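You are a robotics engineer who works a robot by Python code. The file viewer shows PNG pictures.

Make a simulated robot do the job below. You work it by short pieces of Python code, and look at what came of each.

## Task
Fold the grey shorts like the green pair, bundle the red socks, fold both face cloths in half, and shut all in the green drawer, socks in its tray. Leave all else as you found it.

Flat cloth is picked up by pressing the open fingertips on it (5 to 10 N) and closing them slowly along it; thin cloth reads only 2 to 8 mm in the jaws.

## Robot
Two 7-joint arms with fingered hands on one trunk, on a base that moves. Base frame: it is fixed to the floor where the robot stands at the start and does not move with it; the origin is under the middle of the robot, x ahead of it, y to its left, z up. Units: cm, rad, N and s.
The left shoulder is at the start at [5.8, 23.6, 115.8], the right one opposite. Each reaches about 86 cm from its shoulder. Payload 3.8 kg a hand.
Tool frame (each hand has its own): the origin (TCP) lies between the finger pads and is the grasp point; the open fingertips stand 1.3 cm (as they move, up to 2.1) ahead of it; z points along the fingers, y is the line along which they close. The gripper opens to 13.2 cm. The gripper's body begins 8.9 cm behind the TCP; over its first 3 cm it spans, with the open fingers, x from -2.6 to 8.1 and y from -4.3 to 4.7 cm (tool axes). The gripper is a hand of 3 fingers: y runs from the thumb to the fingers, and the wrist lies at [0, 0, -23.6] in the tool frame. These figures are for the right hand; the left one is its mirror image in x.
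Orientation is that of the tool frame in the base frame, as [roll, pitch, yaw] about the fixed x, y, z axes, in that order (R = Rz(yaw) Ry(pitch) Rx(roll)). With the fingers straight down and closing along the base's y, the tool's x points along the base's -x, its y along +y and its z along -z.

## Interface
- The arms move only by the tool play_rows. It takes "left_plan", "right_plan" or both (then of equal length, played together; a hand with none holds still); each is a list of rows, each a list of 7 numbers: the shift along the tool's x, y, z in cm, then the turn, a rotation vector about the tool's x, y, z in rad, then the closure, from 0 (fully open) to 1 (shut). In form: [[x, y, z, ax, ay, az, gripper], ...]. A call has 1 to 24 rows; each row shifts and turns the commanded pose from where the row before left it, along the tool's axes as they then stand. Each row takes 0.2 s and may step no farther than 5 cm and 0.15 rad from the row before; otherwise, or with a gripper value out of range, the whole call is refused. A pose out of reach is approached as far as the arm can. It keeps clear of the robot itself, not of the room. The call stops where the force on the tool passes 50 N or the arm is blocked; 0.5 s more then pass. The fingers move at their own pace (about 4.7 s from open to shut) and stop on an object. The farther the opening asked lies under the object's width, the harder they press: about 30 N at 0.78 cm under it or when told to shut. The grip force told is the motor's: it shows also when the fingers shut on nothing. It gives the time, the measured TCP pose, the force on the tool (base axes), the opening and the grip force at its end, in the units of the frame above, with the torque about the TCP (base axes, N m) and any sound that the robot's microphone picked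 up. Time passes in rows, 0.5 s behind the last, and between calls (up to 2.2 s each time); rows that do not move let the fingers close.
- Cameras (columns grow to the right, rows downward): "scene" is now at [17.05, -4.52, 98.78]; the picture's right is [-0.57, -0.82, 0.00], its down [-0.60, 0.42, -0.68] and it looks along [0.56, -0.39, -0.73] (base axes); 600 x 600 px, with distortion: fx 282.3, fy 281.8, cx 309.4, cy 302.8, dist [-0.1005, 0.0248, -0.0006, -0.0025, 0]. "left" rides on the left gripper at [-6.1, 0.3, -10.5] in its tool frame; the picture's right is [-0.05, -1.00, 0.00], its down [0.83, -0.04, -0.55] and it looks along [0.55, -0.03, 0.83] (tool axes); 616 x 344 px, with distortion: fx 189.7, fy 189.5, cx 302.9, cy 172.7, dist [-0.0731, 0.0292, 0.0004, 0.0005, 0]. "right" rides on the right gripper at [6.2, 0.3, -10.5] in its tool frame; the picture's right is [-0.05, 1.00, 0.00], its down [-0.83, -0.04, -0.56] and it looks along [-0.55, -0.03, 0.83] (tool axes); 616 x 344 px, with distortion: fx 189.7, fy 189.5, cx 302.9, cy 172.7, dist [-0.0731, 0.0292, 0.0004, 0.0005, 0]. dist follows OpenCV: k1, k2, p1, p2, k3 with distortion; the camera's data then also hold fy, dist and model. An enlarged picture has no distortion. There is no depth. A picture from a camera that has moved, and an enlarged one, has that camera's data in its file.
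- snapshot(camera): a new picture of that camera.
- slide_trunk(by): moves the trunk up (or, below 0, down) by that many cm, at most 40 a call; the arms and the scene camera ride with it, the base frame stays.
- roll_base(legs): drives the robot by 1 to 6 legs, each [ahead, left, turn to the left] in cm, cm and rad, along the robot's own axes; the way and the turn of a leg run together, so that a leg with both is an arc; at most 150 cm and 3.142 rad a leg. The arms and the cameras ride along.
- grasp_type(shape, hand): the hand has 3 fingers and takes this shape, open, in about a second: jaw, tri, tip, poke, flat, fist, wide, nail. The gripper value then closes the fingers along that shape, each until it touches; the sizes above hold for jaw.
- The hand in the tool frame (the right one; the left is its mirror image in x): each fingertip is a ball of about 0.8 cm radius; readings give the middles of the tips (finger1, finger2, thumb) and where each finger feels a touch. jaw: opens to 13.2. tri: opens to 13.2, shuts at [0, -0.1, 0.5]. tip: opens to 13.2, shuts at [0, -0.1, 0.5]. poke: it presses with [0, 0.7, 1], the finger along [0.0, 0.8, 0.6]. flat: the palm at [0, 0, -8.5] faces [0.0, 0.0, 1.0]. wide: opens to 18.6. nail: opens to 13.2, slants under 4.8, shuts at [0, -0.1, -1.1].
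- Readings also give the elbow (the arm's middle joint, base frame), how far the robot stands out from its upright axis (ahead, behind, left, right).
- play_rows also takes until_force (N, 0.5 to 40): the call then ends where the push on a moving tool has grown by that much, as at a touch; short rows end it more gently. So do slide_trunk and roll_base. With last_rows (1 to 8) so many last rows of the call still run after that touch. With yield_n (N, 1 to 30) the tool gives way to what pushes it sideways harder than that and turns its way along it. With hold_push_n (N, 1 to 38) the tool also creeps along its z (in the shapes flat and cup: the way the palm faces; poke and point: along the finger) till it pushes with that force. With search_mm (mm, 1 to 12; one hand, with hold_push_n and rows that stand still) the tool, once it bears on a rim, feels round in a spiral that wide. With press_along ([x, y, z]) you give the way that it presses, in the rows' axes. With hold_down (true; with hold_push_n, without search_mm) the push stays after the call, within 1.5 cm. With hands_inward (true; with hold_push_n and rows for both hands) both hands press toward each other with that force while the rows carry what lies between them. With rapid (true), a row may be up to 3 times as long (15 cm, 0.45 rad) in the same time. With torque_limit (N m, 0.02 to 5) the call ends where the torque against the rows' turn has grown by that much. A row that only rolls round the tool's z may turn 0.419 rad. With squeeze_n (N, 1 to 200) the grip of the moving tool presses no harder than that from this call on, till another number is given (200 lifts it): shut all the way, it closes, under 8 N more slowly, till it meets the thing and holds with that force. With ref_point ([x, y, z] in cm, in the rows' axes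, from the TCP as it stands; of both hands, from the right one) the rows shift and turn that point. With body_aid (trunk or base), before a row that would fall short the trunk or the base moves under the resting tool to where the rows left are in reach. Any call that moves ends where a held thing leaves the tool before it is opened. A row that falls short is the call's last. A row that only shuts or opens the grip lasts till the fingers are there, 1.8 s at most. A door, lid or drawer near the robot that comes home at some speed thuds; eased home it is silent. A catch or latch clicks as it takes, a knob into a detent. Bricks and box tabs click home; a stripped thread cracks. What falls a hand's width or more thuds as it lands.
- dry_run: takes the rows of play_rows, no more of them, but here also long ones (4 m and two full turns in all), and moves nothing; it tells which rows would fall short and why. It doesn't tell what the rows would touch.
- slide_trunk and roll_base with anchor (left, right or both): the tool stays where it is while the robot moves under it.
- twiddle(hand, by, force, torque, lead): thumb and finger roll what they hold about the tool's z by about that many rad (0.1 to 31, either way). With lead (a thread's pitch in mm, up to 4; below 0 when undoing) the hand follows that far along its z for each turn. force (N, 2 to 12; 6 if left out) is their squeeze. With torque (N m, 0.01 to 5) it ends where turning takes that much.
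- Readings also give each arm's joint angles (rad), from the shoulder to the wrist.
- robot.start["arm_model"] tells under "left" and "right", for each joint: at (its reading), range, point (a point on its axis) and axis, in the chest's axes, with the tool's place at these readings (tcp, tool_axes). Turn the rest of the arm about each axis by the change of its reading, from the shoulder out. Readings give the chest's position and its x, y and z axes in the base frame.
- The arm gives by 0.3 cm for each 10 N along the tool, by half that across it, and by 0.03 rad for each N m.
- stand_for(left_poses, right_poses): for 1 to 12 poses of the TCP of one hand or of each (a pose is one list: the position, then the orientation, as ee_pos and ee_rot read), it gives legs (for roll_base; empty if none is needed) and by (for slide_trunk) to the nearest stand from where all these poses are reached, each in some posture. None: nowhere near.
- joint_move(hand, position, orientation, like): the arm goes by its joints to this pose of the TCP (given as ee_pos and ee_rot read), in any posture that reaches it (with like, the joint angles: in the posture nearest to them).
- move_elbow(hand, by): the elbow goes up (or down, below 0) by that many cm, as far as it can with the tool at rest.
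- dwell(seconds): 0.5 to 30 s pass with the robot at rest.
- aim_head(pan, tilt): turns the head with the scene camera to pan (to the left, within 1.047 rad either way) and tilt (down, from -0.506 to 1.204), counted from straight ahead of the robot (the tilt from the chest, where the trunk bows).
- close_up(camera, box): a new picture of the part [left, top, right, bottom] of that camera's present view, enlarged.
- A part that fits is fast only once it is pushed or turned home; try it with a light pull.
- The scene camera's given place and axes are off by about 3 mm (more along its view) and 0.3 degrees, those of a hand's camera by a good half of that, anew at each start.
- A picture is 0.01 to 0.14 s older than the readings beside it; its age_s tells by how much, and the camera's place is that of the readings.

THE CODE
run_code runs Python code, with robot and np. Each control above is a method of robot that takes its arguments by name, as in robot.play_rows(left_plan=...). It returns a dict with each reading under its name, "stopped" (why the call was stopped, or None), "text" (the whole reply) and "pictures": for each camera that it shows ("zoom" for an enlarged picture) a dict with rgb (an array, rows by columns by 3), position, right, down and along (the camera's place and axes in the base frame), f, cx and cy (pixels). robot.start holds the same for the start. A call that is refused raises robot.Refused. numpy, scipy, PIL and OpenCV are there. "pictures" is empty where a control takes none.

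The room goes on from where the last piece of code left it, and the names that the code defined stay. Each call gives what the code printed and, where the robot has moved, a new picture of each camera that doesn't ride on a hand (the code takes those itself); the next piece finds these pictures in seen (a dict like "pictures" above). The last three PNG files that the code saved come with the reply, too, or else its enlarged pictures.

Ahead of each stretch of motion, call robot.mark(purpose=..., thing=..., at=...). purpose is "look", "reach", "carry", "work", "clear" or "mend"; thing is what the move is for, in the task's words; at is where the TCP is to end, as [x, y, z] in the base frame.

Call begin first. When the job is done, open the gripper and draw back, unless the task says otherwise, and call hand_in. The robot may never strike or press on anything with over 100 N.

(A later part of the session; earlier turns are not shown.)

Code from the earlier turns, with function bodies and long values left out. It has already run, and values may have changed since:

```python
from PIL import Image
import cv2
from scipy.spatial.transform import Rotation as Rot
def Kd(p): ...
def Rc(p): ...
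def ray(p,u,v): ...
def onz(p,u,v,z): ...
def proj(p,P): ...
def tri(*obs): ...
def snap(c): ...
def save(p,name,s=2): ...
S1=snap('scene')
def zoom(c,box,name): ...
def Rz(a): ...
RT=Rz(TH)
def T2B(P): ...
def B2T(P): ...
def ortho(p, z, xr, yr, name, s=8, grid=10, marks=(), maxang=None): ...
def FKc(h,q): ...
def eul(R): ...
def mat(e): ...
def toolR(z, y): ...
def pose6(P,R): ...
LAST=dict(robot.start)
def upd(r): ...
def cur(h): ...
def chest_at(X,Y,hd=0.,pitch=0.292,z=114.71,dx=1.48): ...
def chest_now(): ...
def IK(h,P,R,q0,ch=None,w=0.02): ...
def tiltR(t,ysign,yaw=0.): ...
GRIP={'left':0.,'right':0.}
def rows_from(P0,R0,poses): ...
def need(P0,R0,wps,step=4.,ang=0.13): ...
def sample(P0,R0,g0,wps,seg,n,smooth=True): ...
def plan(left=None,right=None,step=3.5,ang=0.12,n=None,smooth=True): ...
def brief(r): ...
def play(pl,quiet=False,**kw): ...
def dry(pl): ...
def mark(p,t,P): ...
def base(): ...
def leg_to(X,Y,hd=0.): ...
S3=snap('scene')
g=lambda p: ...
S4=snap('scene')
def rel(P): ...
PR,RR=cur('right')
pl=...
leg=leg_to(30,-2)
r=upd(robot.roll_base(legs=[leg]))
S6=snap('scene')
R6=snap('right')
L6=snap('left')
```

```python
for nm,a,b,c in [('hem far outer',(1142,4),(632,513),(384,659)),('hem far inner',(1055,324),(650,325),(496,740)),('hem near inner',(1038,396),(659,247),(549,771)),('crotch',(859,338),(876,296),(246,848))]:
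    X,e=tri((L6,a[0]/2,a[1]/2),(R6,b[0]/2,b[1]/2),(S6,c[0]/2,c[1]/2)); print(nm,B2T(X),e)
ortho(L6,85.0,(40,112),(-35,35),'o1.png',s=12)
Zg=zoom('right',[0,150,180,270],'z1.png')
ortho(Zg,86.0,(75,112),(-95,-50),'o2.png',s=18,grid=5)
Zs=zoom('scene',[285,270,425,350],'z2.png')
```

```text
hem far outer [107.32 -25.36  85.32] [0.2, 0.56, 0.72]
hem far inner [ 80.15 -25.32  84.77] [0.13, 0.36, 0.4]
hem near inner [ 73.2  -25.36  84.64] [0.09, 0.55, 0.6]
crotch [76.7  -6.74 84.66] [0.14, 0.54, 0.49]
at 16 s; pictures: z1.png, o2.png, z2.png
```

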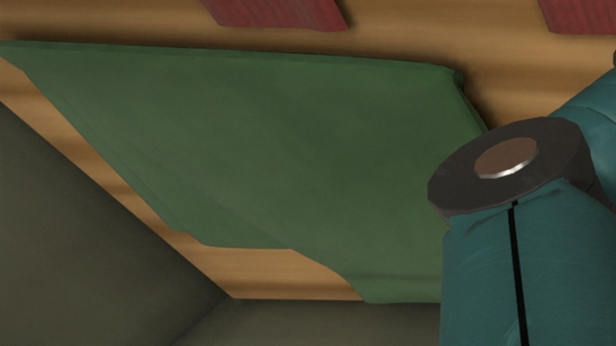

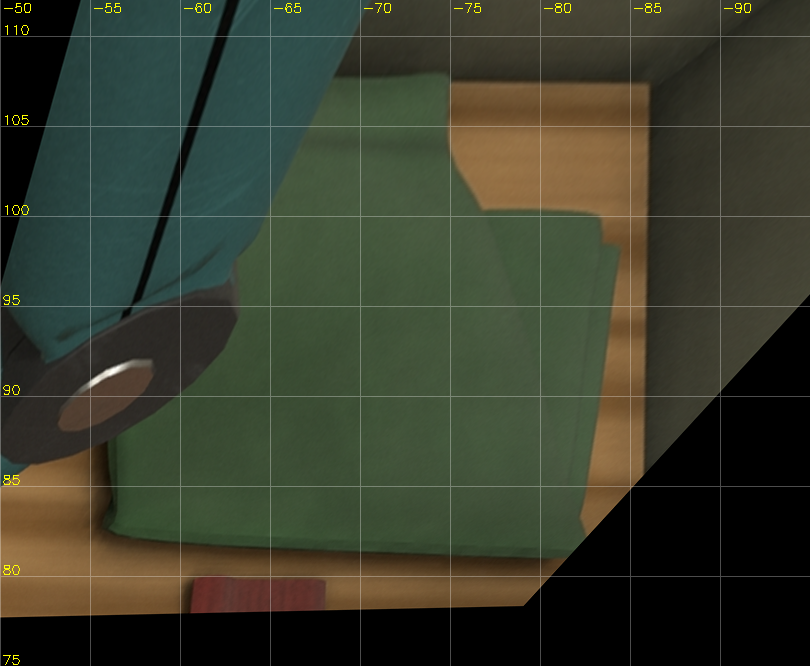

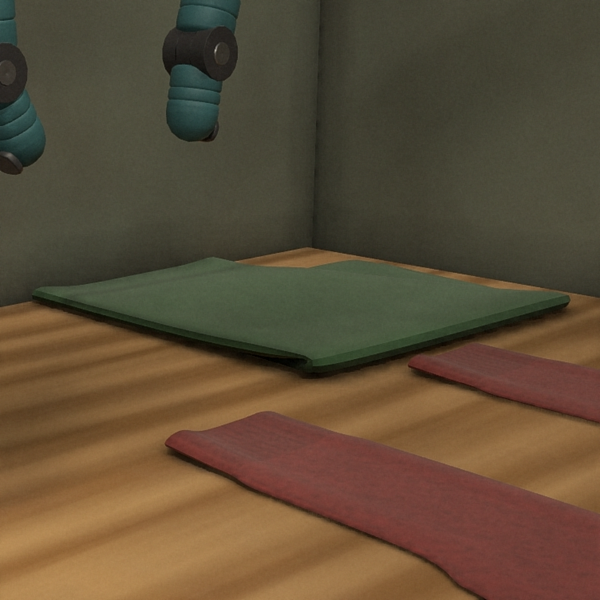

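```python
ortho(L6,85.0,(40,112),(-35,35),'o1.png',s=12,grid=5)
def fkT(h,q):
    c,C=chest_now(); p,R,pts,_=FKc(h,q)
    return B2T(C@p+c),C@R,B2T(pts@C.T+c)
qL=np.array(LAST['left_joint angles']); qR=np.array(LAST['right_joint angles'])
for tgt,t in [([75,-27,104],.55),([70,-29,104],.55)]:
    q,e,pts=IK('right',tgt,tiltR(t,-1),qL); print(q,e,pts[3])
    for s in np.linspace(0,1,11):
        p,R,pts=fkT('right',qR+(q-qR)*s); print(round(s,1),p,B2T(R[:,2]),'wrist',pts[5],'elb',pts[3])
for ys in (1,-1):
    P0,R0_=cur('right')
    if ys==1: w=[([90,-21,96],tiltR(.55,1)),([103.5,-20,86],None)]
    else: w=[([75,-27,102],tiltR(0.1,1,-1.5)),([80,-25,100],tiltR(.3,1,-3.0)@Rot.from_rotvec([0,0.6,0]).as_matrix()),([90,-21,96],tiltR(.55,-1)),([103.5,-20,86],None)]
    dry(plan(right=w,n=20))
```

```text
[ 1.68  1.7  -1.16  2.25 -1.76  1.28 -0.46] 0.002856388724187082 [ 44.95 -51.1  124.04]
0.0 [ 70.1  -29.17 102.03] [ 0.01  0.   -1.  ] wrist [ 69.82 -29.26 125.66] elb [ 44.85 -43.02 134.7 ]
0.1 [ 78.41 -35.06 106.43] [ 0.44 -0.11 -0.89] wrist [ 67.93 -32.48 127.45] elb [ 41.82 -44.99 134.91]
0.2 [ 84.09 -37.58 113.14] [ 0.76 -0.1  -0.64] wrist [ 66.1  -35.23 128.28] elb [ 39.25 -46.96 134.22]
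0.3 [ 86.49 -36.22 119.49] [ 0.93  0.05 -0.37] wrist [ 64.57 -37.29 128.26] elb [ 37.35 -48.81 132.81]
0.4 [ 85.75 -31.74 123.33] [ 0.94  0.29 -0.18] wrist [ 63.5  -38.48 127.59] elb [ 36.29 -50.42 130.92]
0.5 [ 82.5  -25.8  123.52] [ 0.83  0.55 -0.13] wrist [ 62.94 -38.7  126.56] elb [ 36.11 -51.7  128.81]
0.6 [ 77.88 -20.52 120.05] [ 0.64  0.74 -0.23] wrist [ 62.82 -37.91 125.46] elb [ 36.79 -52.56 126.77]
0.7 [ 73.47 -17.78 114.05] [ 0.44  0.78 -0.44] wrist [ 62.96 -36.15 124.56] elb [ 38.22 -52.95 125.07]
0.8 [ 71.02 -18.5  107.64] [ 0.33  0.64 -0.69] wrist [ 63.13 -33.6  124.02] elb [ 40.23 -52.83 123.95]
0.9 [ 71.66 -22.17 103.49] [ 0.36  0.35 -0.86] wrist [ 63.09 -30.45 123.89] elb [ 42.56 -52.2  123.57]
1.0 [ 75. -27. 104.] [ 0.52 -0.   -0.85] wrist [ 62.65 -26.99 124.14] elb [ 44.95 -51.1  124.04]
[ 1.72  1.88 -1.21  2.41 -1.71  1.22 -0.46] 0.0038096628362984455 [ 39.38 -52.63 125.46]
0.0 [ 70.1  -29.17 102.03] [ 0.01  0.   -1.  ] wrist [ 69.82 -29.26 125.66] elb [ 44.85 -43.02 134.7 ]
0.1 [ 77.91 -34.61 106.2 ] [ 0.43 -0.12 -0.89] wrist [ 67.73 -31.76 127.34] elb [ 41.91 -44.56 135.3 ]
0.2 [ 83.29 -36.59 112.71] [ 0.75 -0.11 -0.66] wrist [ 65.67 -33.95 128.24] elb [ 39.26 -46.17 135.11]
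0.3 [ 85.42 -34.78 118.91] [ 0.91  0.04 -0.4 ] wrist [ 63.81 -35.67 128.42] elb [ 37.09 -47.77 134.23]
0.4 [ 84.31 -30.15 122.66] [ 0.93  0.28 -0.23] wrist [ 62.26 -36.74 128.02] elb [ 35.54 -49.28 132.85]
0.5 [ 80.58 -24.48 122.86] [ 0.83  0.53 -0.19] wrist [ 61.08 -37.09 127.23] elb [ 34.7  -50.6  131.17]
0.6 [ 75.42 -19.86 119.54] [ 0.64  0.71 -0.29] wrist [ 60.25 -36.66 126.3 ] elb [ 34.57 -51.67 129.4 ]
0.7 [ 70.46 -17.96 113.84] [ 0.46  0.74 -0.49] wrist [ 59.65 -35.51 125.4 ] elb [ 35.11 -52.44 127.77]
0.8 [ 67.41 -19.47 107.78] [ 0.35  0.6  -0.72] wrist [ 59.12 -33.72 124.71] elb [ 36.21 -52.85 126.47]
0.9 [ 67.36 -23.73 103.8 ] [ 0.37  0.33 -0.87] wrist [ 58.51 -31.48 124.29] elb [ 37.69 -52.91 125.66]
1.0 [ 70. -29. 104.] [ 0.52 -0.   -0.85] wrist [ 57.65 -28.99 124.15] elb [ 39.38 -52.63 125.46]
right hand would fall short: row 10, 11, 12, 13, 14, 15, 16, 17, 18, 19, 20 (row 10: joint 1, 2 at its end (1 is at the shoulder); short by 1.1 cm and 0.017 rad; another posture of the arm reaches the last pose; with body_aid the robot looks for a place from which the rows are in reach)
right fingertips at the last pose, as now bent (base frame): [[93.2, -45.9, 85.0], [95.2, -46.5, 86.2], [91.5, -54.7, 85.7]]
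right hand would fall short: row 17, 18, 19, 20 (row 17: joint 1, 2 at its end (1 is at the shoulder); short by 1.9 cm and 0.035 rad; another posture of the arm reaches the last pose; with body_aid the robot looks for a place from which the rows are in reach)
right fingertips at the last pose, as now bent (base frame): [[92.5, -54.9, 86.2], [90.5, -54.2, 84.9], [94.1, -46.0, 85.6]]
at 16 s; pictures: scene, o1.png
```

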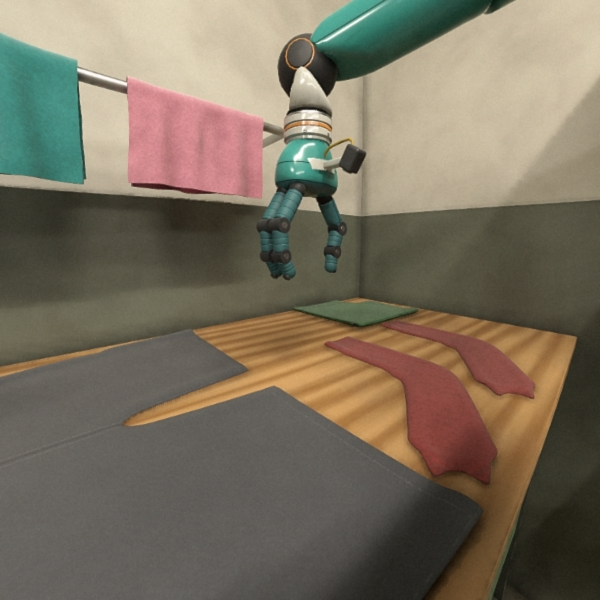

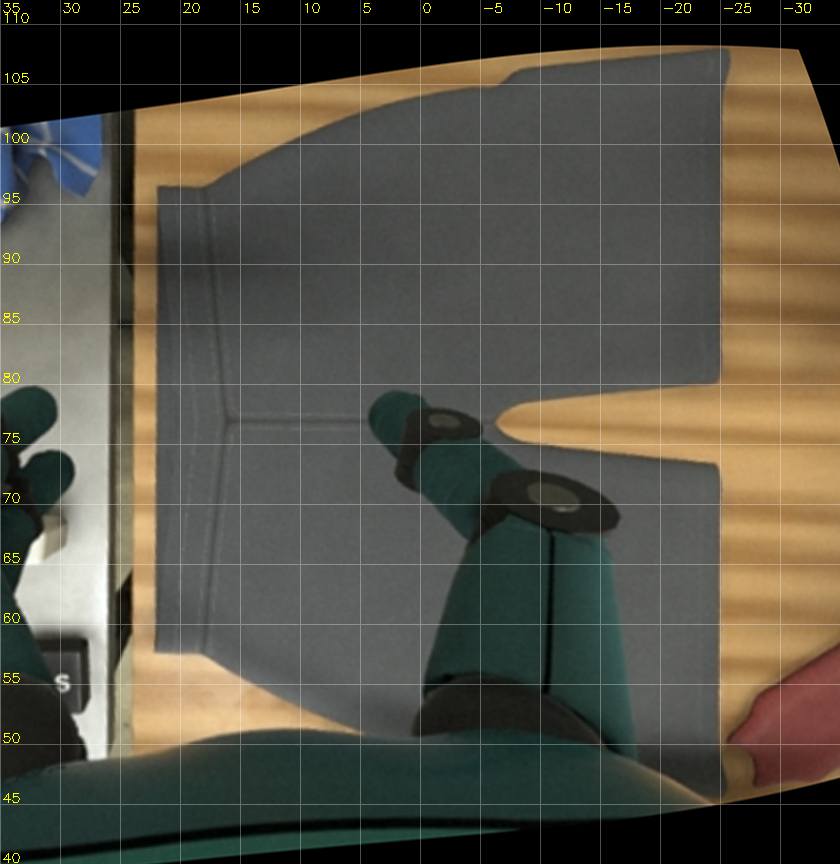

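```python
for nm,a,b,c in [('pinkTL',(211.5,140),(238,137),(127,76.5)),('pinkTR',(299.5,153.5),(326,150),(263,118)),('pinkBL',(211,206),(237,206),(128,183)),('pinkBR',(298,211),(325,210),(262,198)),('tealTR',(185.5,136),(212,132),(77,60)),('tealBR',(185,208),(212,207),(83.5,183.5))]:
    X,e=tri((S3,*a),(S4,*b),(S6,*c)); print(nm,B2T(X),e)
tgt=[73,-28,104]
q,e,pts=IK('right',tgt,tiltR(.55,-1),qL); print(q,e,pts[3])
mark('reach','grey shorts',tgt)
p6=pose6(tgt,tiltR(.55,-1))
try:
    r=upd(robot.joint_move(hand='right',position=p6[:3],orientation=p6[3:],like=[float(x) for x in q])); brief(r)
except robot.Refused as e: print('refused',e)
```

```text
pinkTL [ 94.26 -14.48 130.19] [0.04, 0.06, 0.05]
pinkTR [ 93.26 -38.22 129.96] [0.21, 0.33, 0.15]
pinkBL [ 92.69 -13.34 113.91] [0.15, 0.19, 0.12]
pinkBR [ 91.7  -36.85 113.79] [0.09, 0.28, 0.19]
tealTR [ 94.9   -8.53 130.59] [0.09, 0.08, 0.03]
tealBR [ 92.92  -7.48 113.33] [0.08, 0.06, 0.12]
[ 1.69  1.78 -1.18  2.31 -1.74  1.25 -0.46] 0.0032521426311989715 [ 42.64 -51.86 124.7 ]
t 22.1 stopped: None
  left [ 74.51  17.36 105.99] z [ 0.52  0.04 -0.85] F [ 0.85 -0.04 -0.1 ] open 9.69 gf 0.0 q [ 1.84  1.11 -1.12  2.09 -1.84  1.58 -0.18] elb [ 52.81  44.53 122.51]
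  right [ 72.98 -27.99 104.02] z [ 0.52  0.   -0.85] F [ 0.03 -0.1   0.1 ] open 7.26 gf 0.1 q [ 1.7   1.78 -1.18  2.31 -1.74  1.25 -0.46] elb [ 42.56 -51.88 124.7 ]
   > stops so far: 2
at 22 s; pictures: scene
```

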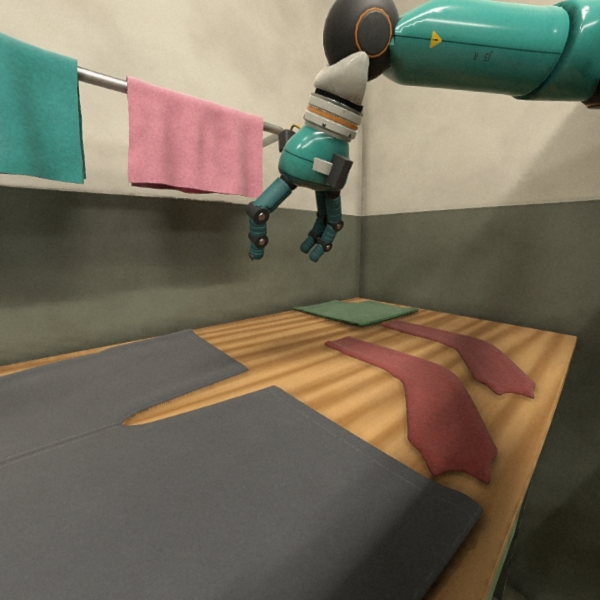

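```python
X,e=tri((S1,1058/2,190/2),(S4,68,144)); print('wall plate',B2T(X),e)
def Rx(a): return Rot.from_euler('x',a).as_matrix()
def pinchR(t,ys,yaw=0.,sep=7.):
    # tilt forward by t, and roll so that thumb and lower finger stand level
    R=tiltR(t,ys,0); phi=np.arctan(1.2*np.sin(t)/sep)*ys
    return RT@Rz(yaw)@Rx(phi)@RT.T@R
def tips(h,P=None,R=None):
    if P is None: P,R=cur(h)
    return np.array(P)+B2T(np.array(LAST[h+'_fingertips'])@R.T)
RL=pinchR(.35,1); RRt=pinchR(.6,-1)
PL=np.array([94.4,16.8,86.4]); PRt=np.array([104.6,-19.8,86.6])
for h,P,R in (('left',PL,RL),('right',PRt,RRt)):
    print(IK(h,P,R,LAST[h+'_joint angles'])[:2]); print(P+B2T(np.array([[1.2,3.5,.5],[-1.2,3.5,.5],[0,-3.5,.4]])@R.T))
pl=plan(left=[(PL+[-5,0,7],RL,0.58),(PL+[0,0,1.5],RL,0.58)],right=[(PRt+[-8,-1,6],RRt,0.58),(PRt+[0,0,1.5],RRt,0.58)],step=2.8)
print(len(pl['left_plan']))
pl2=plan(left=[(PL+[-5,0,7],RL,0.58),(PL+[0,0,-1],RL,0.58)],right=[(PRt+[-8,-1,6],RRt,0.58),(PRt+[0,0,-1],RRt,0.58)],step=2.8)
dry(pl2)
```

```text
wall plate [110.7   22.89 129.44] [0.24, 0.24]
(array([ 1.69,  0.52, -1.27,  0.84, -1.9 ,  1.22, -0.93]), 0.011107417400901399)
[[93.44 20.35 85.73]
 [95.7  20.3  86.55]
 [94.54 13.33 85.82]]
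(array([ 1.64,  0.66, -1.39,  0.69, -1.93,  0.9 , -0.97]), 0.0163362339368605)
[[105.87 -23.26  87.2 ]
 [103.89 -23.39  85.85]
 [104.83 -16.35  85.93]]
14
every row is in reach
left fingertips at the last pose, as now bent (base frame): [[98.1, -7.5, 85.7], [95.9, -6.7, 84.9], [93.5, -18.0, 84.7]]
right fingertips at the last pose, as now bent (base frame): [[93.6, -55.2, 86.2], [91.7, -54.7, 84.9], [95.3, -46.5, 84.8]]
at 22 s; pictures: scene
```

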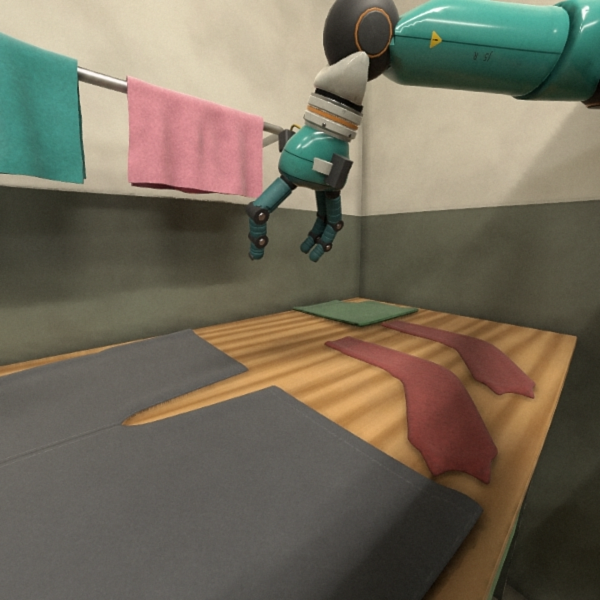

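```python
mark('reach','grey shorts',PRt)
r=play(pl)
r=upd(robot.aim_head(pan=-0.1,tilt=0.3))
print(tips('left'),tips('right'))
L7=snap('left');R7=snap('right');S7=snap('scene')
def draw(p,pts,name,s=2,gam=0.75):
    im=(255*(p['rgb']/255)**gam).astype(np.uint8); im=cv2.resize(im,None,fx=s,fy=s,interpolation=cv2.INTER_CUBIC)
    if len(pts):
        for u,v in proj(p,T2B(pts)): cv2.circle(im,(int((u+.5)*s),int((v+.5)*s)),4,(255,255,0),1)
    Image.fromarray(im).save(name)
tl=tips('left'); tr=tips('right')
draw(L7,np.r_[tl,np.c_[tl[:,:2],[85]*3]],'l.png'); draw(R7,np.r_[tr,np.c_[tr[:,:2],[85]*3]],'r.png'); draw(S7,np.r_[tl,tr],'s.png')
```

```text
t 25.4 stopped: None
  left [94.31 16.85 87.89] z [ 0.35  0.05 -0.94] F [0.45 0.25 0.1 ] open 5.55 gf 0.2 q [ 1.71  0.54 -1.28  0.87 -1.88  1.23 -0.92] elb [ 60.05  29.97 112.61]
  right [104.6  -19.91  88.08] z [ 0.56 -0.08 -0.82] F [ 0.09 -0.29  0.1 ] open 5.55 gf 0.0 q [ 1.64  0.67 -1.31  0.7  -1.97  0.95 -0.99] elb [ 63.53 -28.   111.68]
   > left joints allow a turn about the tool's z of: [2.094, -4.014]
   > right joints allow a turn about the tool's z of: [4.189, -1.92]
   > stops so far: 2
[[95.6  20.38 87.98]
 [93.35 20.56 87.17]
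 [94.47 13.16 87.22]] [[105.81 -23.49  88.63]
 [103.93 -23.64  87.31]
 [104.91 -16.29  87.35]]
at 27 s; pictures: scene, l.png, r.png, s.png
```

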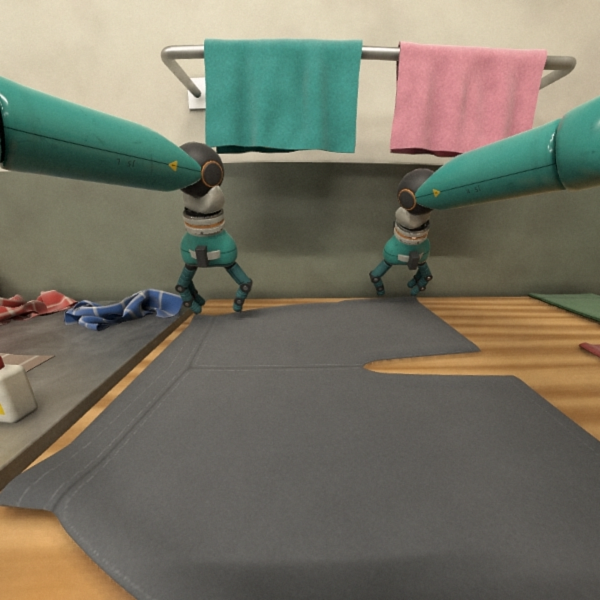

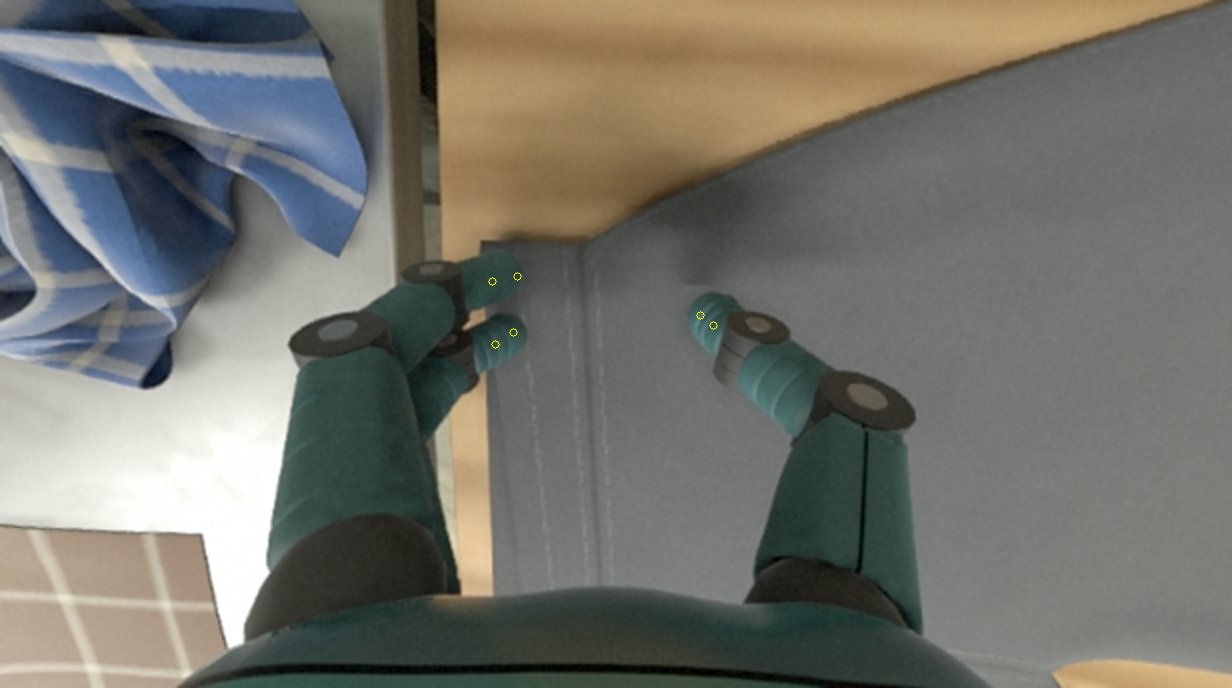

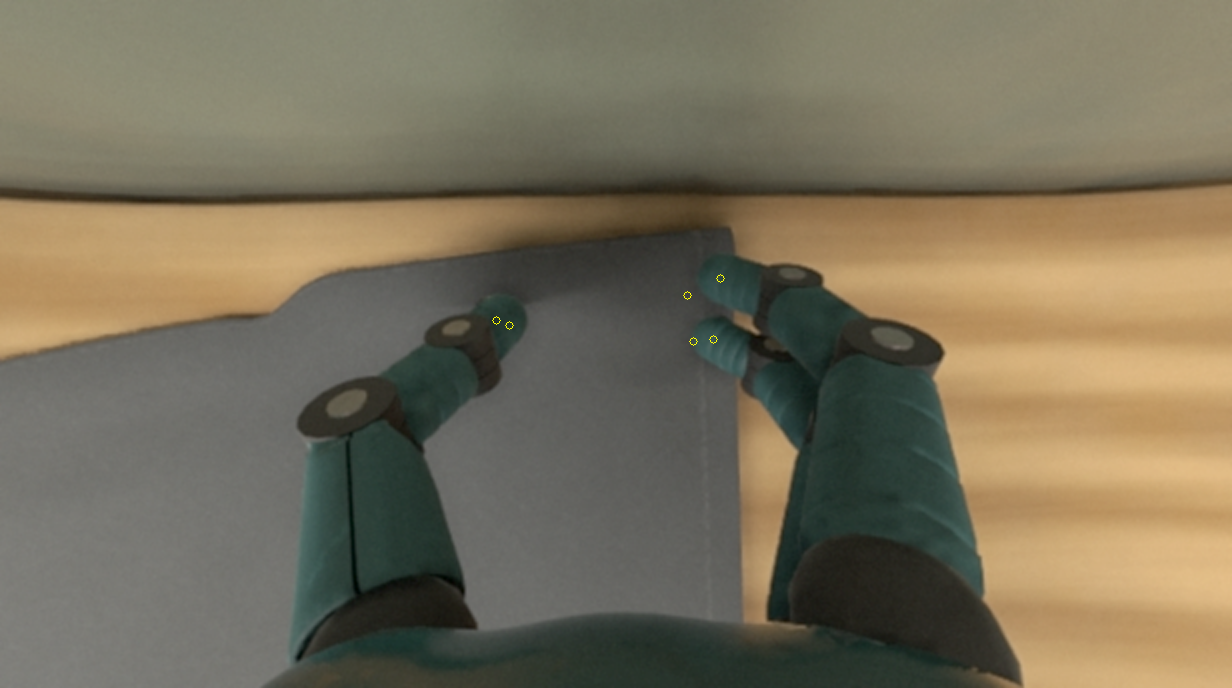

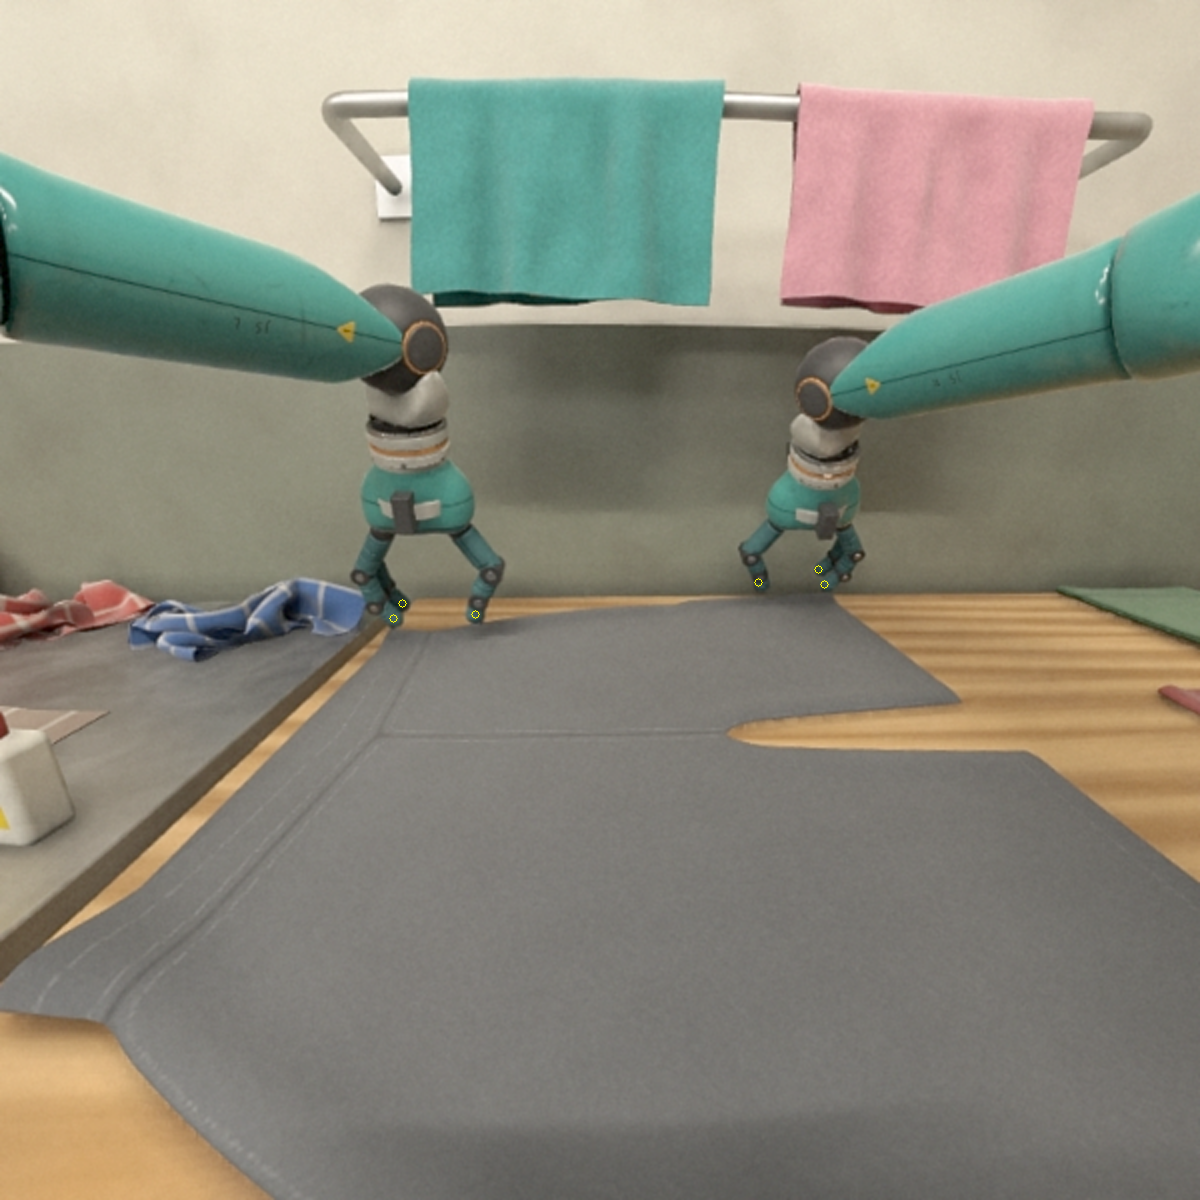

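```python
mark('reach','grey shorts',PRt)
Pl,Rl=cur('left');Pr,Rr=cur('right')
pl=plan(left=[(Pl+[0.8,0,-0.9],)],right=[(Pr+[0.3,0,-0.9],)],n=2)
for k in pl: pl[k]+= [[0,0,0,0,0,0,GRIP[k[:-5]]]]*8
r=play(pl,hold_push_n=7)
print(tips('left'),tips('right')); print(r['text'])
```

```text
t 29.4 stopped: None
  left [95.5  16.85 85.96] z [ 0.35  0.06 -0.94] F [-1.68 -0.32  7.7 ] open 5.55 gf 0.1 q [ 1.7   0.46 -1.28  0.7  -1.87  1.19 -1.  ] elb [ 60.33  27.42 111.49]
  right [105.83 -20.02  86.  ] z [ 0.56 -0.08 -0.82] F [-2.22 -0.28  5.1 ] open 5.59 gf 0.0 q [ 1.63  0.53 -1.28  0.43 -1.92  0.88 -1.16] elb [ 63.71 -23.96 110.31]
   > left_mean force: [-1.03, -0.05, 5.17]
   > left_touch: [-, -, [0.42, -4.09, 1.38]]
   > right_mean force: [-1.16, 0.24, 3.01]
   > right_touch: [-, -, [-0.44, -4.15, 1.39]]
   > left joints allow a turn about the tool's z of: [1.92, -4.014]
   > right joints allow a turn about the tool's z of: [4.189, -1.92]
   > stops so far: 2
[[96.77 20.39 86.11]
 [94.56 20.35 85.28]
 [95.64 13.17 85.31]] [[107.02 -23.57  86.57]
 [105.14 -23.72  85.25]
 [106.1  -16.36  85.33]]
t: 29.4
left_ee_pos: [96.13, -12.8, 85.96]
left_ee_rot: [3.075, 0.353, 2.813]
left_ft_force: [-1.7, 0.2, 7.7]
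left_mean force: [-1.03, -0.05, 5.17]
left_torque: [0.26, 0.11, 0.09]
left_opening: 5.55
left_grip_force: 0.1
left_shape: tip
left_fingertips: [[-1.17, 3.54, 0.51], [1.19, 3.45, 0.52], [0.02, -3.71, 0.44]]
left_touch: [-, -, [0.42, -4.09, 1.38]]
left_joint angles: [1.696, 0.456, -1.283, 0.696, -1.873, 1.187, -1.004]
left_elbow: [65.8, 7.91, 111.49]
right_ee_pos: [94.83, -51.07, 86.0]
right_ee_rot: [3.03, -0.594, -0.248]
right_ft_force: [-2.2, 0.4, 5.1]
right_mean force: [-1.16, 0.24, 3.01]
right_torque: [0.21, -0.01, 0.1]
right_opening: 5.59
right_grip_force: 0.0
right_shape: tip
right_fingertips: [[1.13, 3.58, 0.48], [-1.17, 3.61, 0.52], [0.03, -3.71, 0.42]]
right_touch: [-, -, [-0.44, -4.15, 1.39]]
right_joint angles: [1.634, 0.532, -1.276, 0.426, -1.915, 0.876, -1.159]
right_elbow: [53.49, -42.09, 110.31]
left joints allow a turn about the tool's z of: [1.92, -4.014]
right joints allow a turn about the tool's z of: [4.189, -1.92]
trunk travel left (down, up): [-44.2, 3.9]
robot x, y, heading: [23.25, -7.0, -0.232]
stands out: [82.0, 28.0, 32.0, 33.0]
chest position: [24.44, -7.21, 114.71]
chest axes: [[0.9321, -0.2207, -0.2871], [0.2303, 0.9731, -0.0001], [0.2794, -0.0661, 0.9579]]
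head pan, tilt: [-0.099, 0.298]
stops so far: 2
at 29 s; pictures: scene
```

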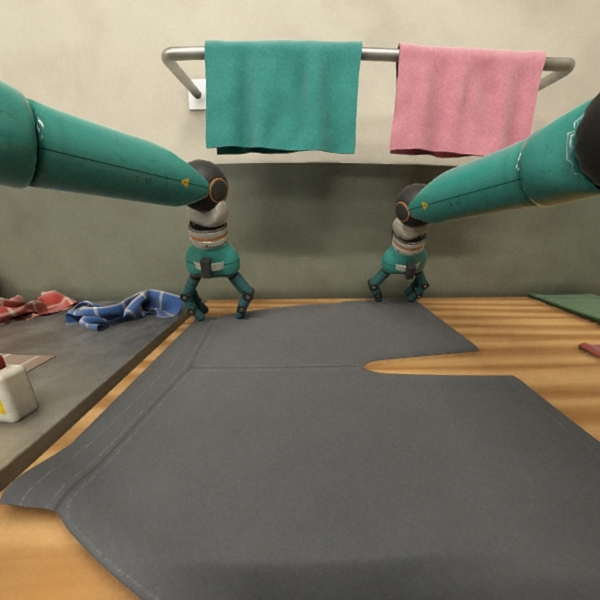

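```python
def rotT(R,v): return RT@Rot.from_rotvec(v).as_matrix()@RT.T@R
Pl,Rl=cur('left');Pr,Rr=cur('right')
pl=plan(left=[(Pl+[0,0,-0.05],rotT(Rl,[-0.045,0,0]))],right=[(Pr+[0,0,-0.1],rotT(Rr,[0.045,0,0]))],n=2)
for k in pl: pl[k]+= [[0,0,0,0,0,0,GRIP[k[:-5]]]]*3
r=play(pl,hold_push_n=8)
print(tips('left'),tips('right'),B2T(r['left_torque']),B2T(r['right_torque']))
```

```text
t 30.5 stopped: None
  left [95.53 16.86 86.04] z [ 0.35  0.03 -0.94] F [ 0.25 -0.45  8.2 ] open 5.55 gf 0.1 q [ 1.69  0.47 -1.26  0.71 -1.85  1.18 -1.01] elb [ 60.22  28.1  111.5 ]
  right [105.89 -20.06  85.97] z [ 0.57 -0.05 -0.82] F [-2.72 -0.34  8.8 ] open 5.55 gf 0.0 q [ 1.62  0.55 -1.26  0.43 -1.89  0.86 -1.17] elb [ 63.68 -24.51 110.18]
   > left_mean force: [0.01, -0.6, 8.65]
   > right_mean force: [-2.08, 0.05, 8.65]
   > right_touch: [-, [-1.63, 3.62, 1.43], -]
   > left joints allow a turn about the tool's z of: [1.92, -4.014]
   > right joints allow a turn about the tool's z of: [4.189, -1.745]
   > stops so far: 2
[[96.8  20.4  86.07]
 [94.5  20.47 85.28]
 [95.72 13.26 85.56]] [[107.09 -23.62  86.43]
 [105.22 -23.73  85.1 ]
 [106.16 -16.37  85.42]] [0.31 0.17 0.02] [-0.27  0.11 -0.07]
at 31 s; pictures: scene
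```

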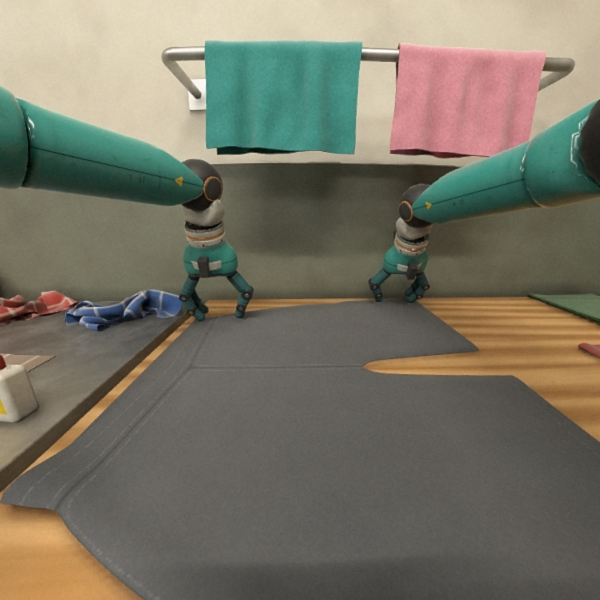

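```python
def close_plan(h,phi_now,dz,nrows=18,tail=5,fix='thumb',ys=None,minsep=3.2):
    P,R=cur(h); o0=LAST[h+'_opening']; g0=GRIP[h]
    th=lambda o:np.array([0,-(o/2+0.93),0.44]) if fix=='thumb' else (np.array([0,o/2+0.75,0.5]) if fix=='fingers' else np.array([0,0,0.5]))
    A=P+B2T(R@th(o0)); ytab=B2T(R[:,1]); ax=np.cross(ytab,[0,0,1]); ax/=np.linalg.norm(ax)
    poses=[]
    for i in range(1,nrows+1):
        s=i/nrows; o=max(o0*(1-s),0.6); g=g0+(1-g0)*s
        phi=np.arcsin(dz/max(o+1.7,minsep)); Rn=rotT(R,ax*(phi-phi_now))
        poses.append((A-B2T(Rn@th(o)),Rn,g))
    poses+= [poses[-1]]*tail
    return rows_from(P,R,poses)
def roll_of(h):
    P,R=cur(h); return float(np.arcsin(R[2,1]))
print(roll_of('left'),roll_of('right'))
mark('reach','grey shorts',[106,-17.5,86])
pl={'left_plan':close_plan('left',roll_of('left'),0.43),'right_plan':close_plan('right',roll_of('right'),0.58)}
print(np.array(pl['left_plan'])[[0,1,8,17]].round(3))
dry(pl)
r=play(pl,hold_push_n=8)
print(tips('left'),tips('right'),B2T(r['left_torque']),B2T(r['right_torque']))
L8=snap('left');R8=snap('right')
draw(L8,[],'l.png');draw(R8,[],'r.png'); z=zoom('scene',[160,230,460,380],'s.png')
```

```text
0.02774695828533566 0.060721134159019335
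[[-0.04 -0.17 -0.11 -0.03  0.    0.01  0.6 ]
 [-0.   -0.15 -0.01 -0.   -0.    0.    0.63]
 [-0.01 -0.16 -0.01 -0.01 -0.    0.    0.79]
 [ 0.    0.    0.    0.    0.    0.    1.  ]]
every row is in reach
left fingertips at the last pose, as now bent (base frame): [[97.8, -12.2, 86.0], [95.7, -11.4, 85.2], [94.5, -18.6, 84.9]]
right fingertips at the last pose, as now bent (base frame): [[95.9, -52.5, 86.4], [93.9, -52.1, 85.1], [97.0, -45.4, 84.5]]
t 33.0 stopped: None
  left [95.65 15.37 85.8 ] z [ 0.35  0.09 -0.93] F [-0.37  0.83  7.6 ] open 1.48 gf 4.6 q [ 1.72  0.39 -1.3   0.62 -1.89  1.19 -1.01] elb [ 60.43  25.13 111.52]
  right [106.08 -18.51  85.83] z [ 0.57 -0.11 -0.81] F [ 0.11 -1.01  8.3 ] open 1.41 gf 3.3 q [ 1.67  0.39 -1.28  0.2  -1.91  0.85 -1.25] elb [ 63.51 -19.31 110.07]
   > right_touch: [-, [-1.63, 0.94, 1.22], -]
   > right hand out of reach, approached as far as the arm can: row 10 (row 10: the arm is stretched; short by 0.0 cm and 0.0 rad)
   > left joints allow a turn about the tool's z of: [1.92, -4.014]
   > right joints allow a turn about the tool's z of: [1.047, -1.745]
   > stops so far: 2
[[96.89 16.21 86.09]
 [94.55 16.55 85.36]
 [95.67 14.71 85.78]] [[107.3  -19.45  86.4 ]
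 [105.32 -19.74  85.09]
 [106.15 -17.58  85.65]] [0.12 0.15 0.04] [-0.05  0.07  0.03]
at 33 s; pictures: scene, l.png, r.png, s.png
```

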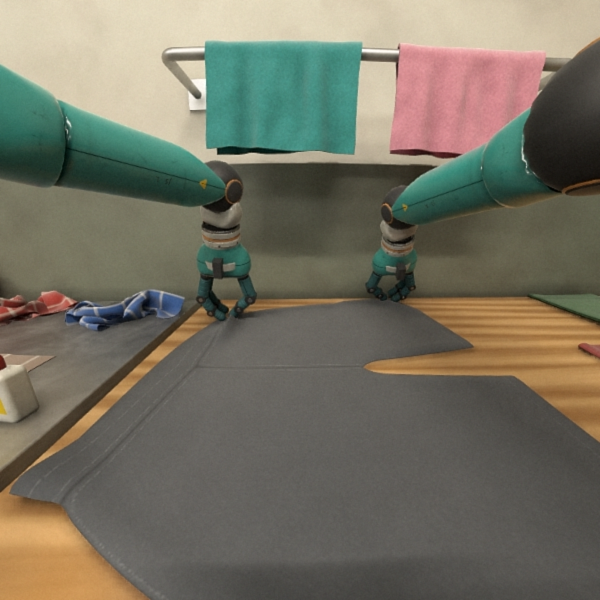

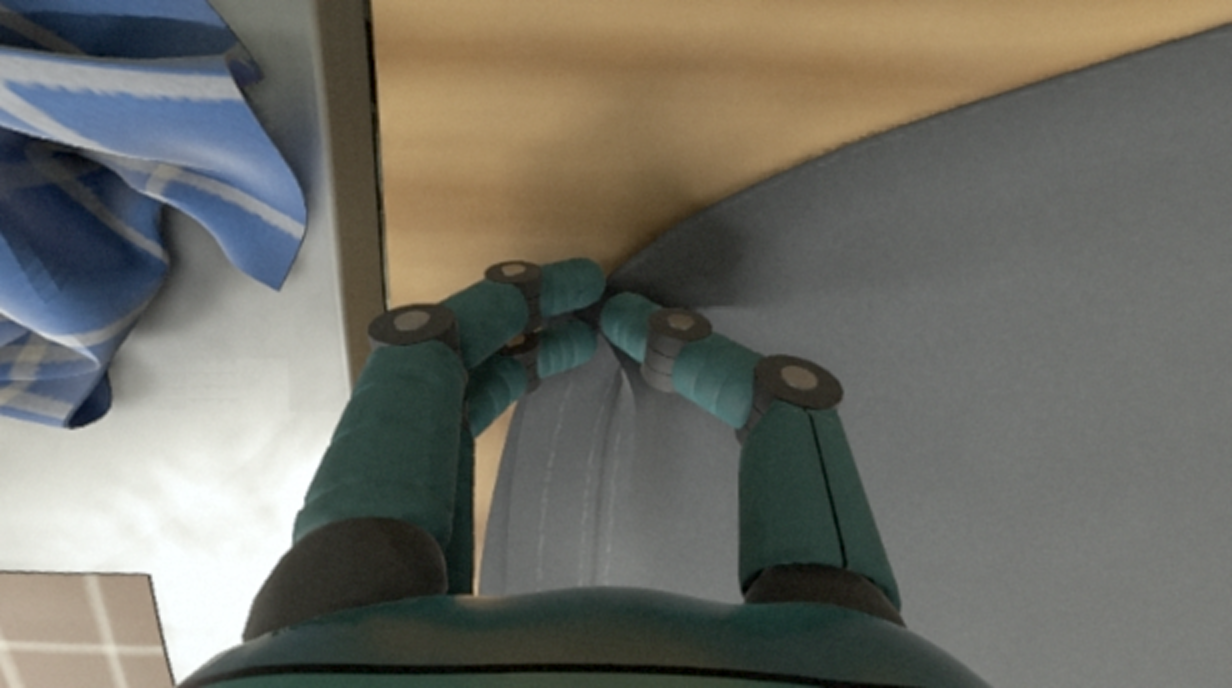

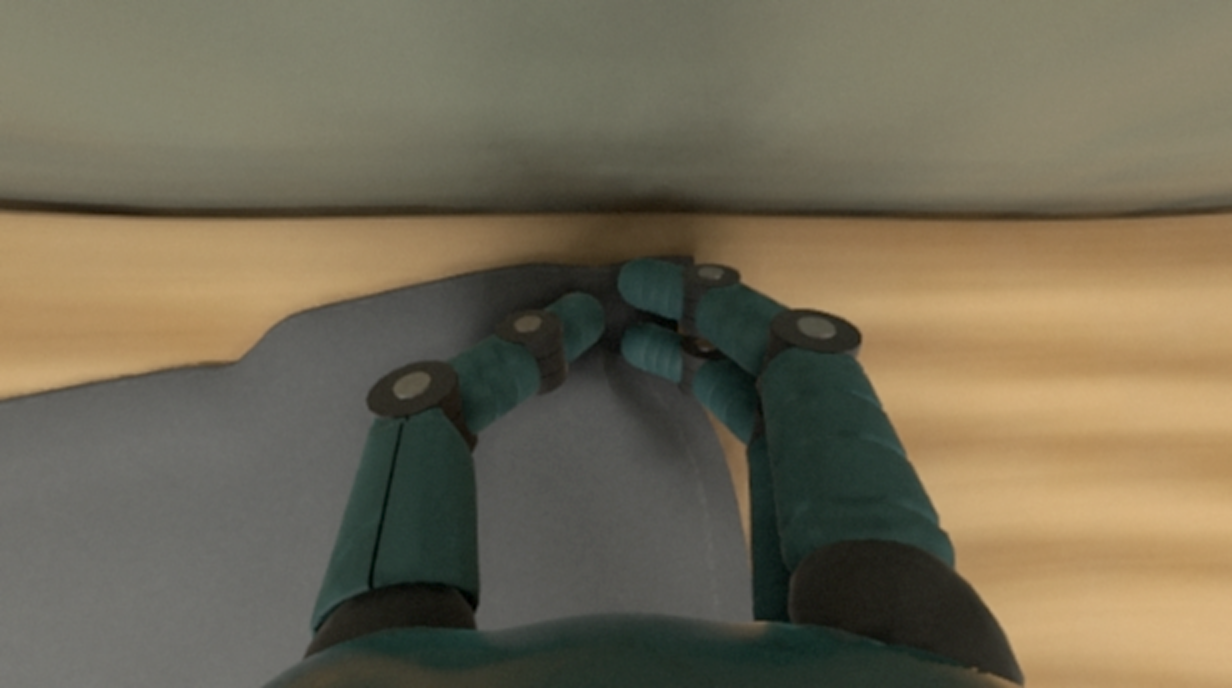

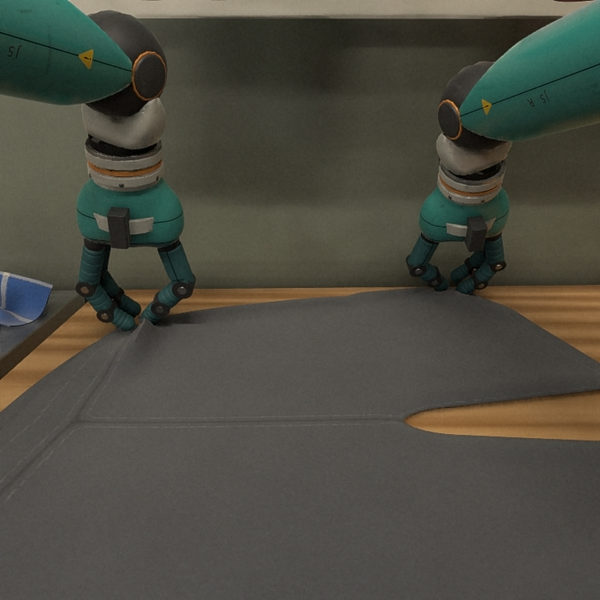

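```python
pl={k:[[0,0,0,0,0,0,g] for g in (0.93,0.97,1,1)] for k in ('left_plan','right_plan')}
r=play(pl)
print(r['left_fingertips'],r['right_fingertips'])
zl=zoom('left',[230,100,380,220],'l.png'); zr=zoom('right',[230,100,380,220],'r.png')
```

```text
t 34.8 stopped: None
  left [95.67 15.4  85.89] z [ 0.35  0.09 -0.93] F [-1.08  1.76  9.3 ] open 0.49 gf 29.8 q [ 1.72  0.39 -1.3   0.62 -1.88  1.19 -1.01] elb [ 60.44  25.15 111.6 ]
  right [106.06 -18.68  85.9 ] z [ 0.57 -0.12 -0.82] F [-0.45 -2.56  9.7 ] open 0.57 gf 30.5 q [ 1.67  0.39 -1.28  0.2  -1.91  0.85 -1.25] elb [ 63.54 -19.41 110.1 ]
   > left_mean force: [0.03, 1.3, 8.42]
   > right_mean force: [-1.24, -1.89, 10.03]
   > right_touch: [-, [-1.55, 0.74, 1.21], -]
   > left joints allow a turn about the tool's z of: [1.92, -4.014]
   > right joints allow a turn about the tool's z of: [1.047, -1.745]
   > stops so far: 2
[[-1.2, 0.2, 0.24], [1.16, 0.82, 0.24], [0.0, -0.11, -0.09]] [[1.23, 0.13, 0.15], [-1.2, 0.91, 0.26], [-0.07, -0.21, -0.03]]
at 35 s; pictures: scene, l.png, r.png
```

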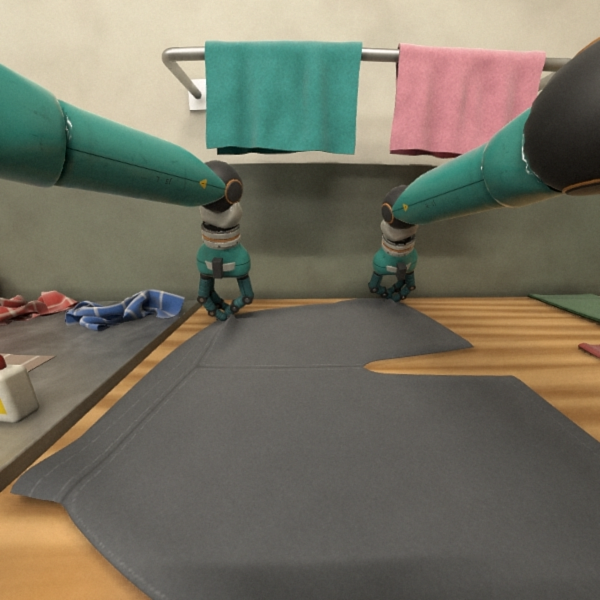

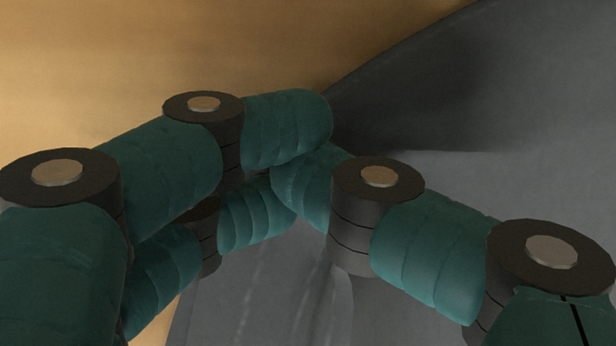

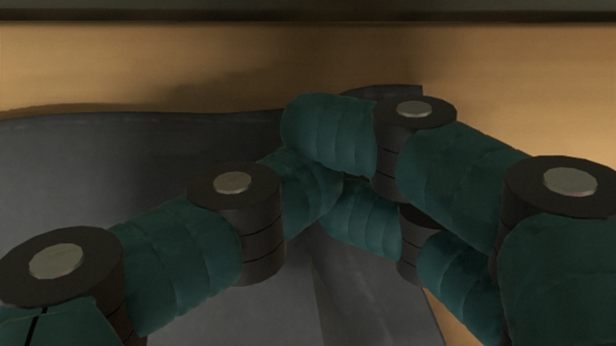

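```python
mark('work','grey shorts',[96,-18.5,96])
Pl,Rl=cur('left');Pr,Rr=cur('right')
pl=plan(left=[(Pl+[-0.7,0,1.5],),(Pl+[-3.5,0,5],tiltR(.4,1))],right=[(Pr+[-1.2,0,1.8],),(Pr+[-6.5,0,8],tiltR(.55,-1))],step=1.3)
r=play(pl)
draw(snap('left'),[],'l.png');draw(snap('right'),[],'r.png')
```

```text
t 36.2 stopped: stopped in row 6 (right hand): the held thing left the tool; the commanded pose is now the measured one
  left [93.56 15.36 89.23] z [ 0.37  0.04 -0.93] F [ 0.41 -0.29  0.1 ] open 0.0 gf 29.9 q [ 1.72  0.57 -1.28  0.97 -1.89  1.24 -0.84] elb [ 60.03  30.77 113.29]
  right [102.33 -18.67  90.65] z [ 0.54 -0.05 -0.84] F [ 0.35 -0.1   0.2 ] open 0.0 gf 29.9 q [ 1.68  0.78 -1.37  0.92 -1.91  1.   -0.87] elb [ 63.08 -30.88 114.22]
   > left joints allow a turn about the tool's z of: [2.094, -4.014]
   > right joints allow a turn about the tool's z of: [4.014, -2.094]
   > stops so far: 2
   > stopped in row 6 (right hand): the held thing left the tool; the commanded pose is now the measured one
at 36 s; pictures: scene, l.png, r.png
```

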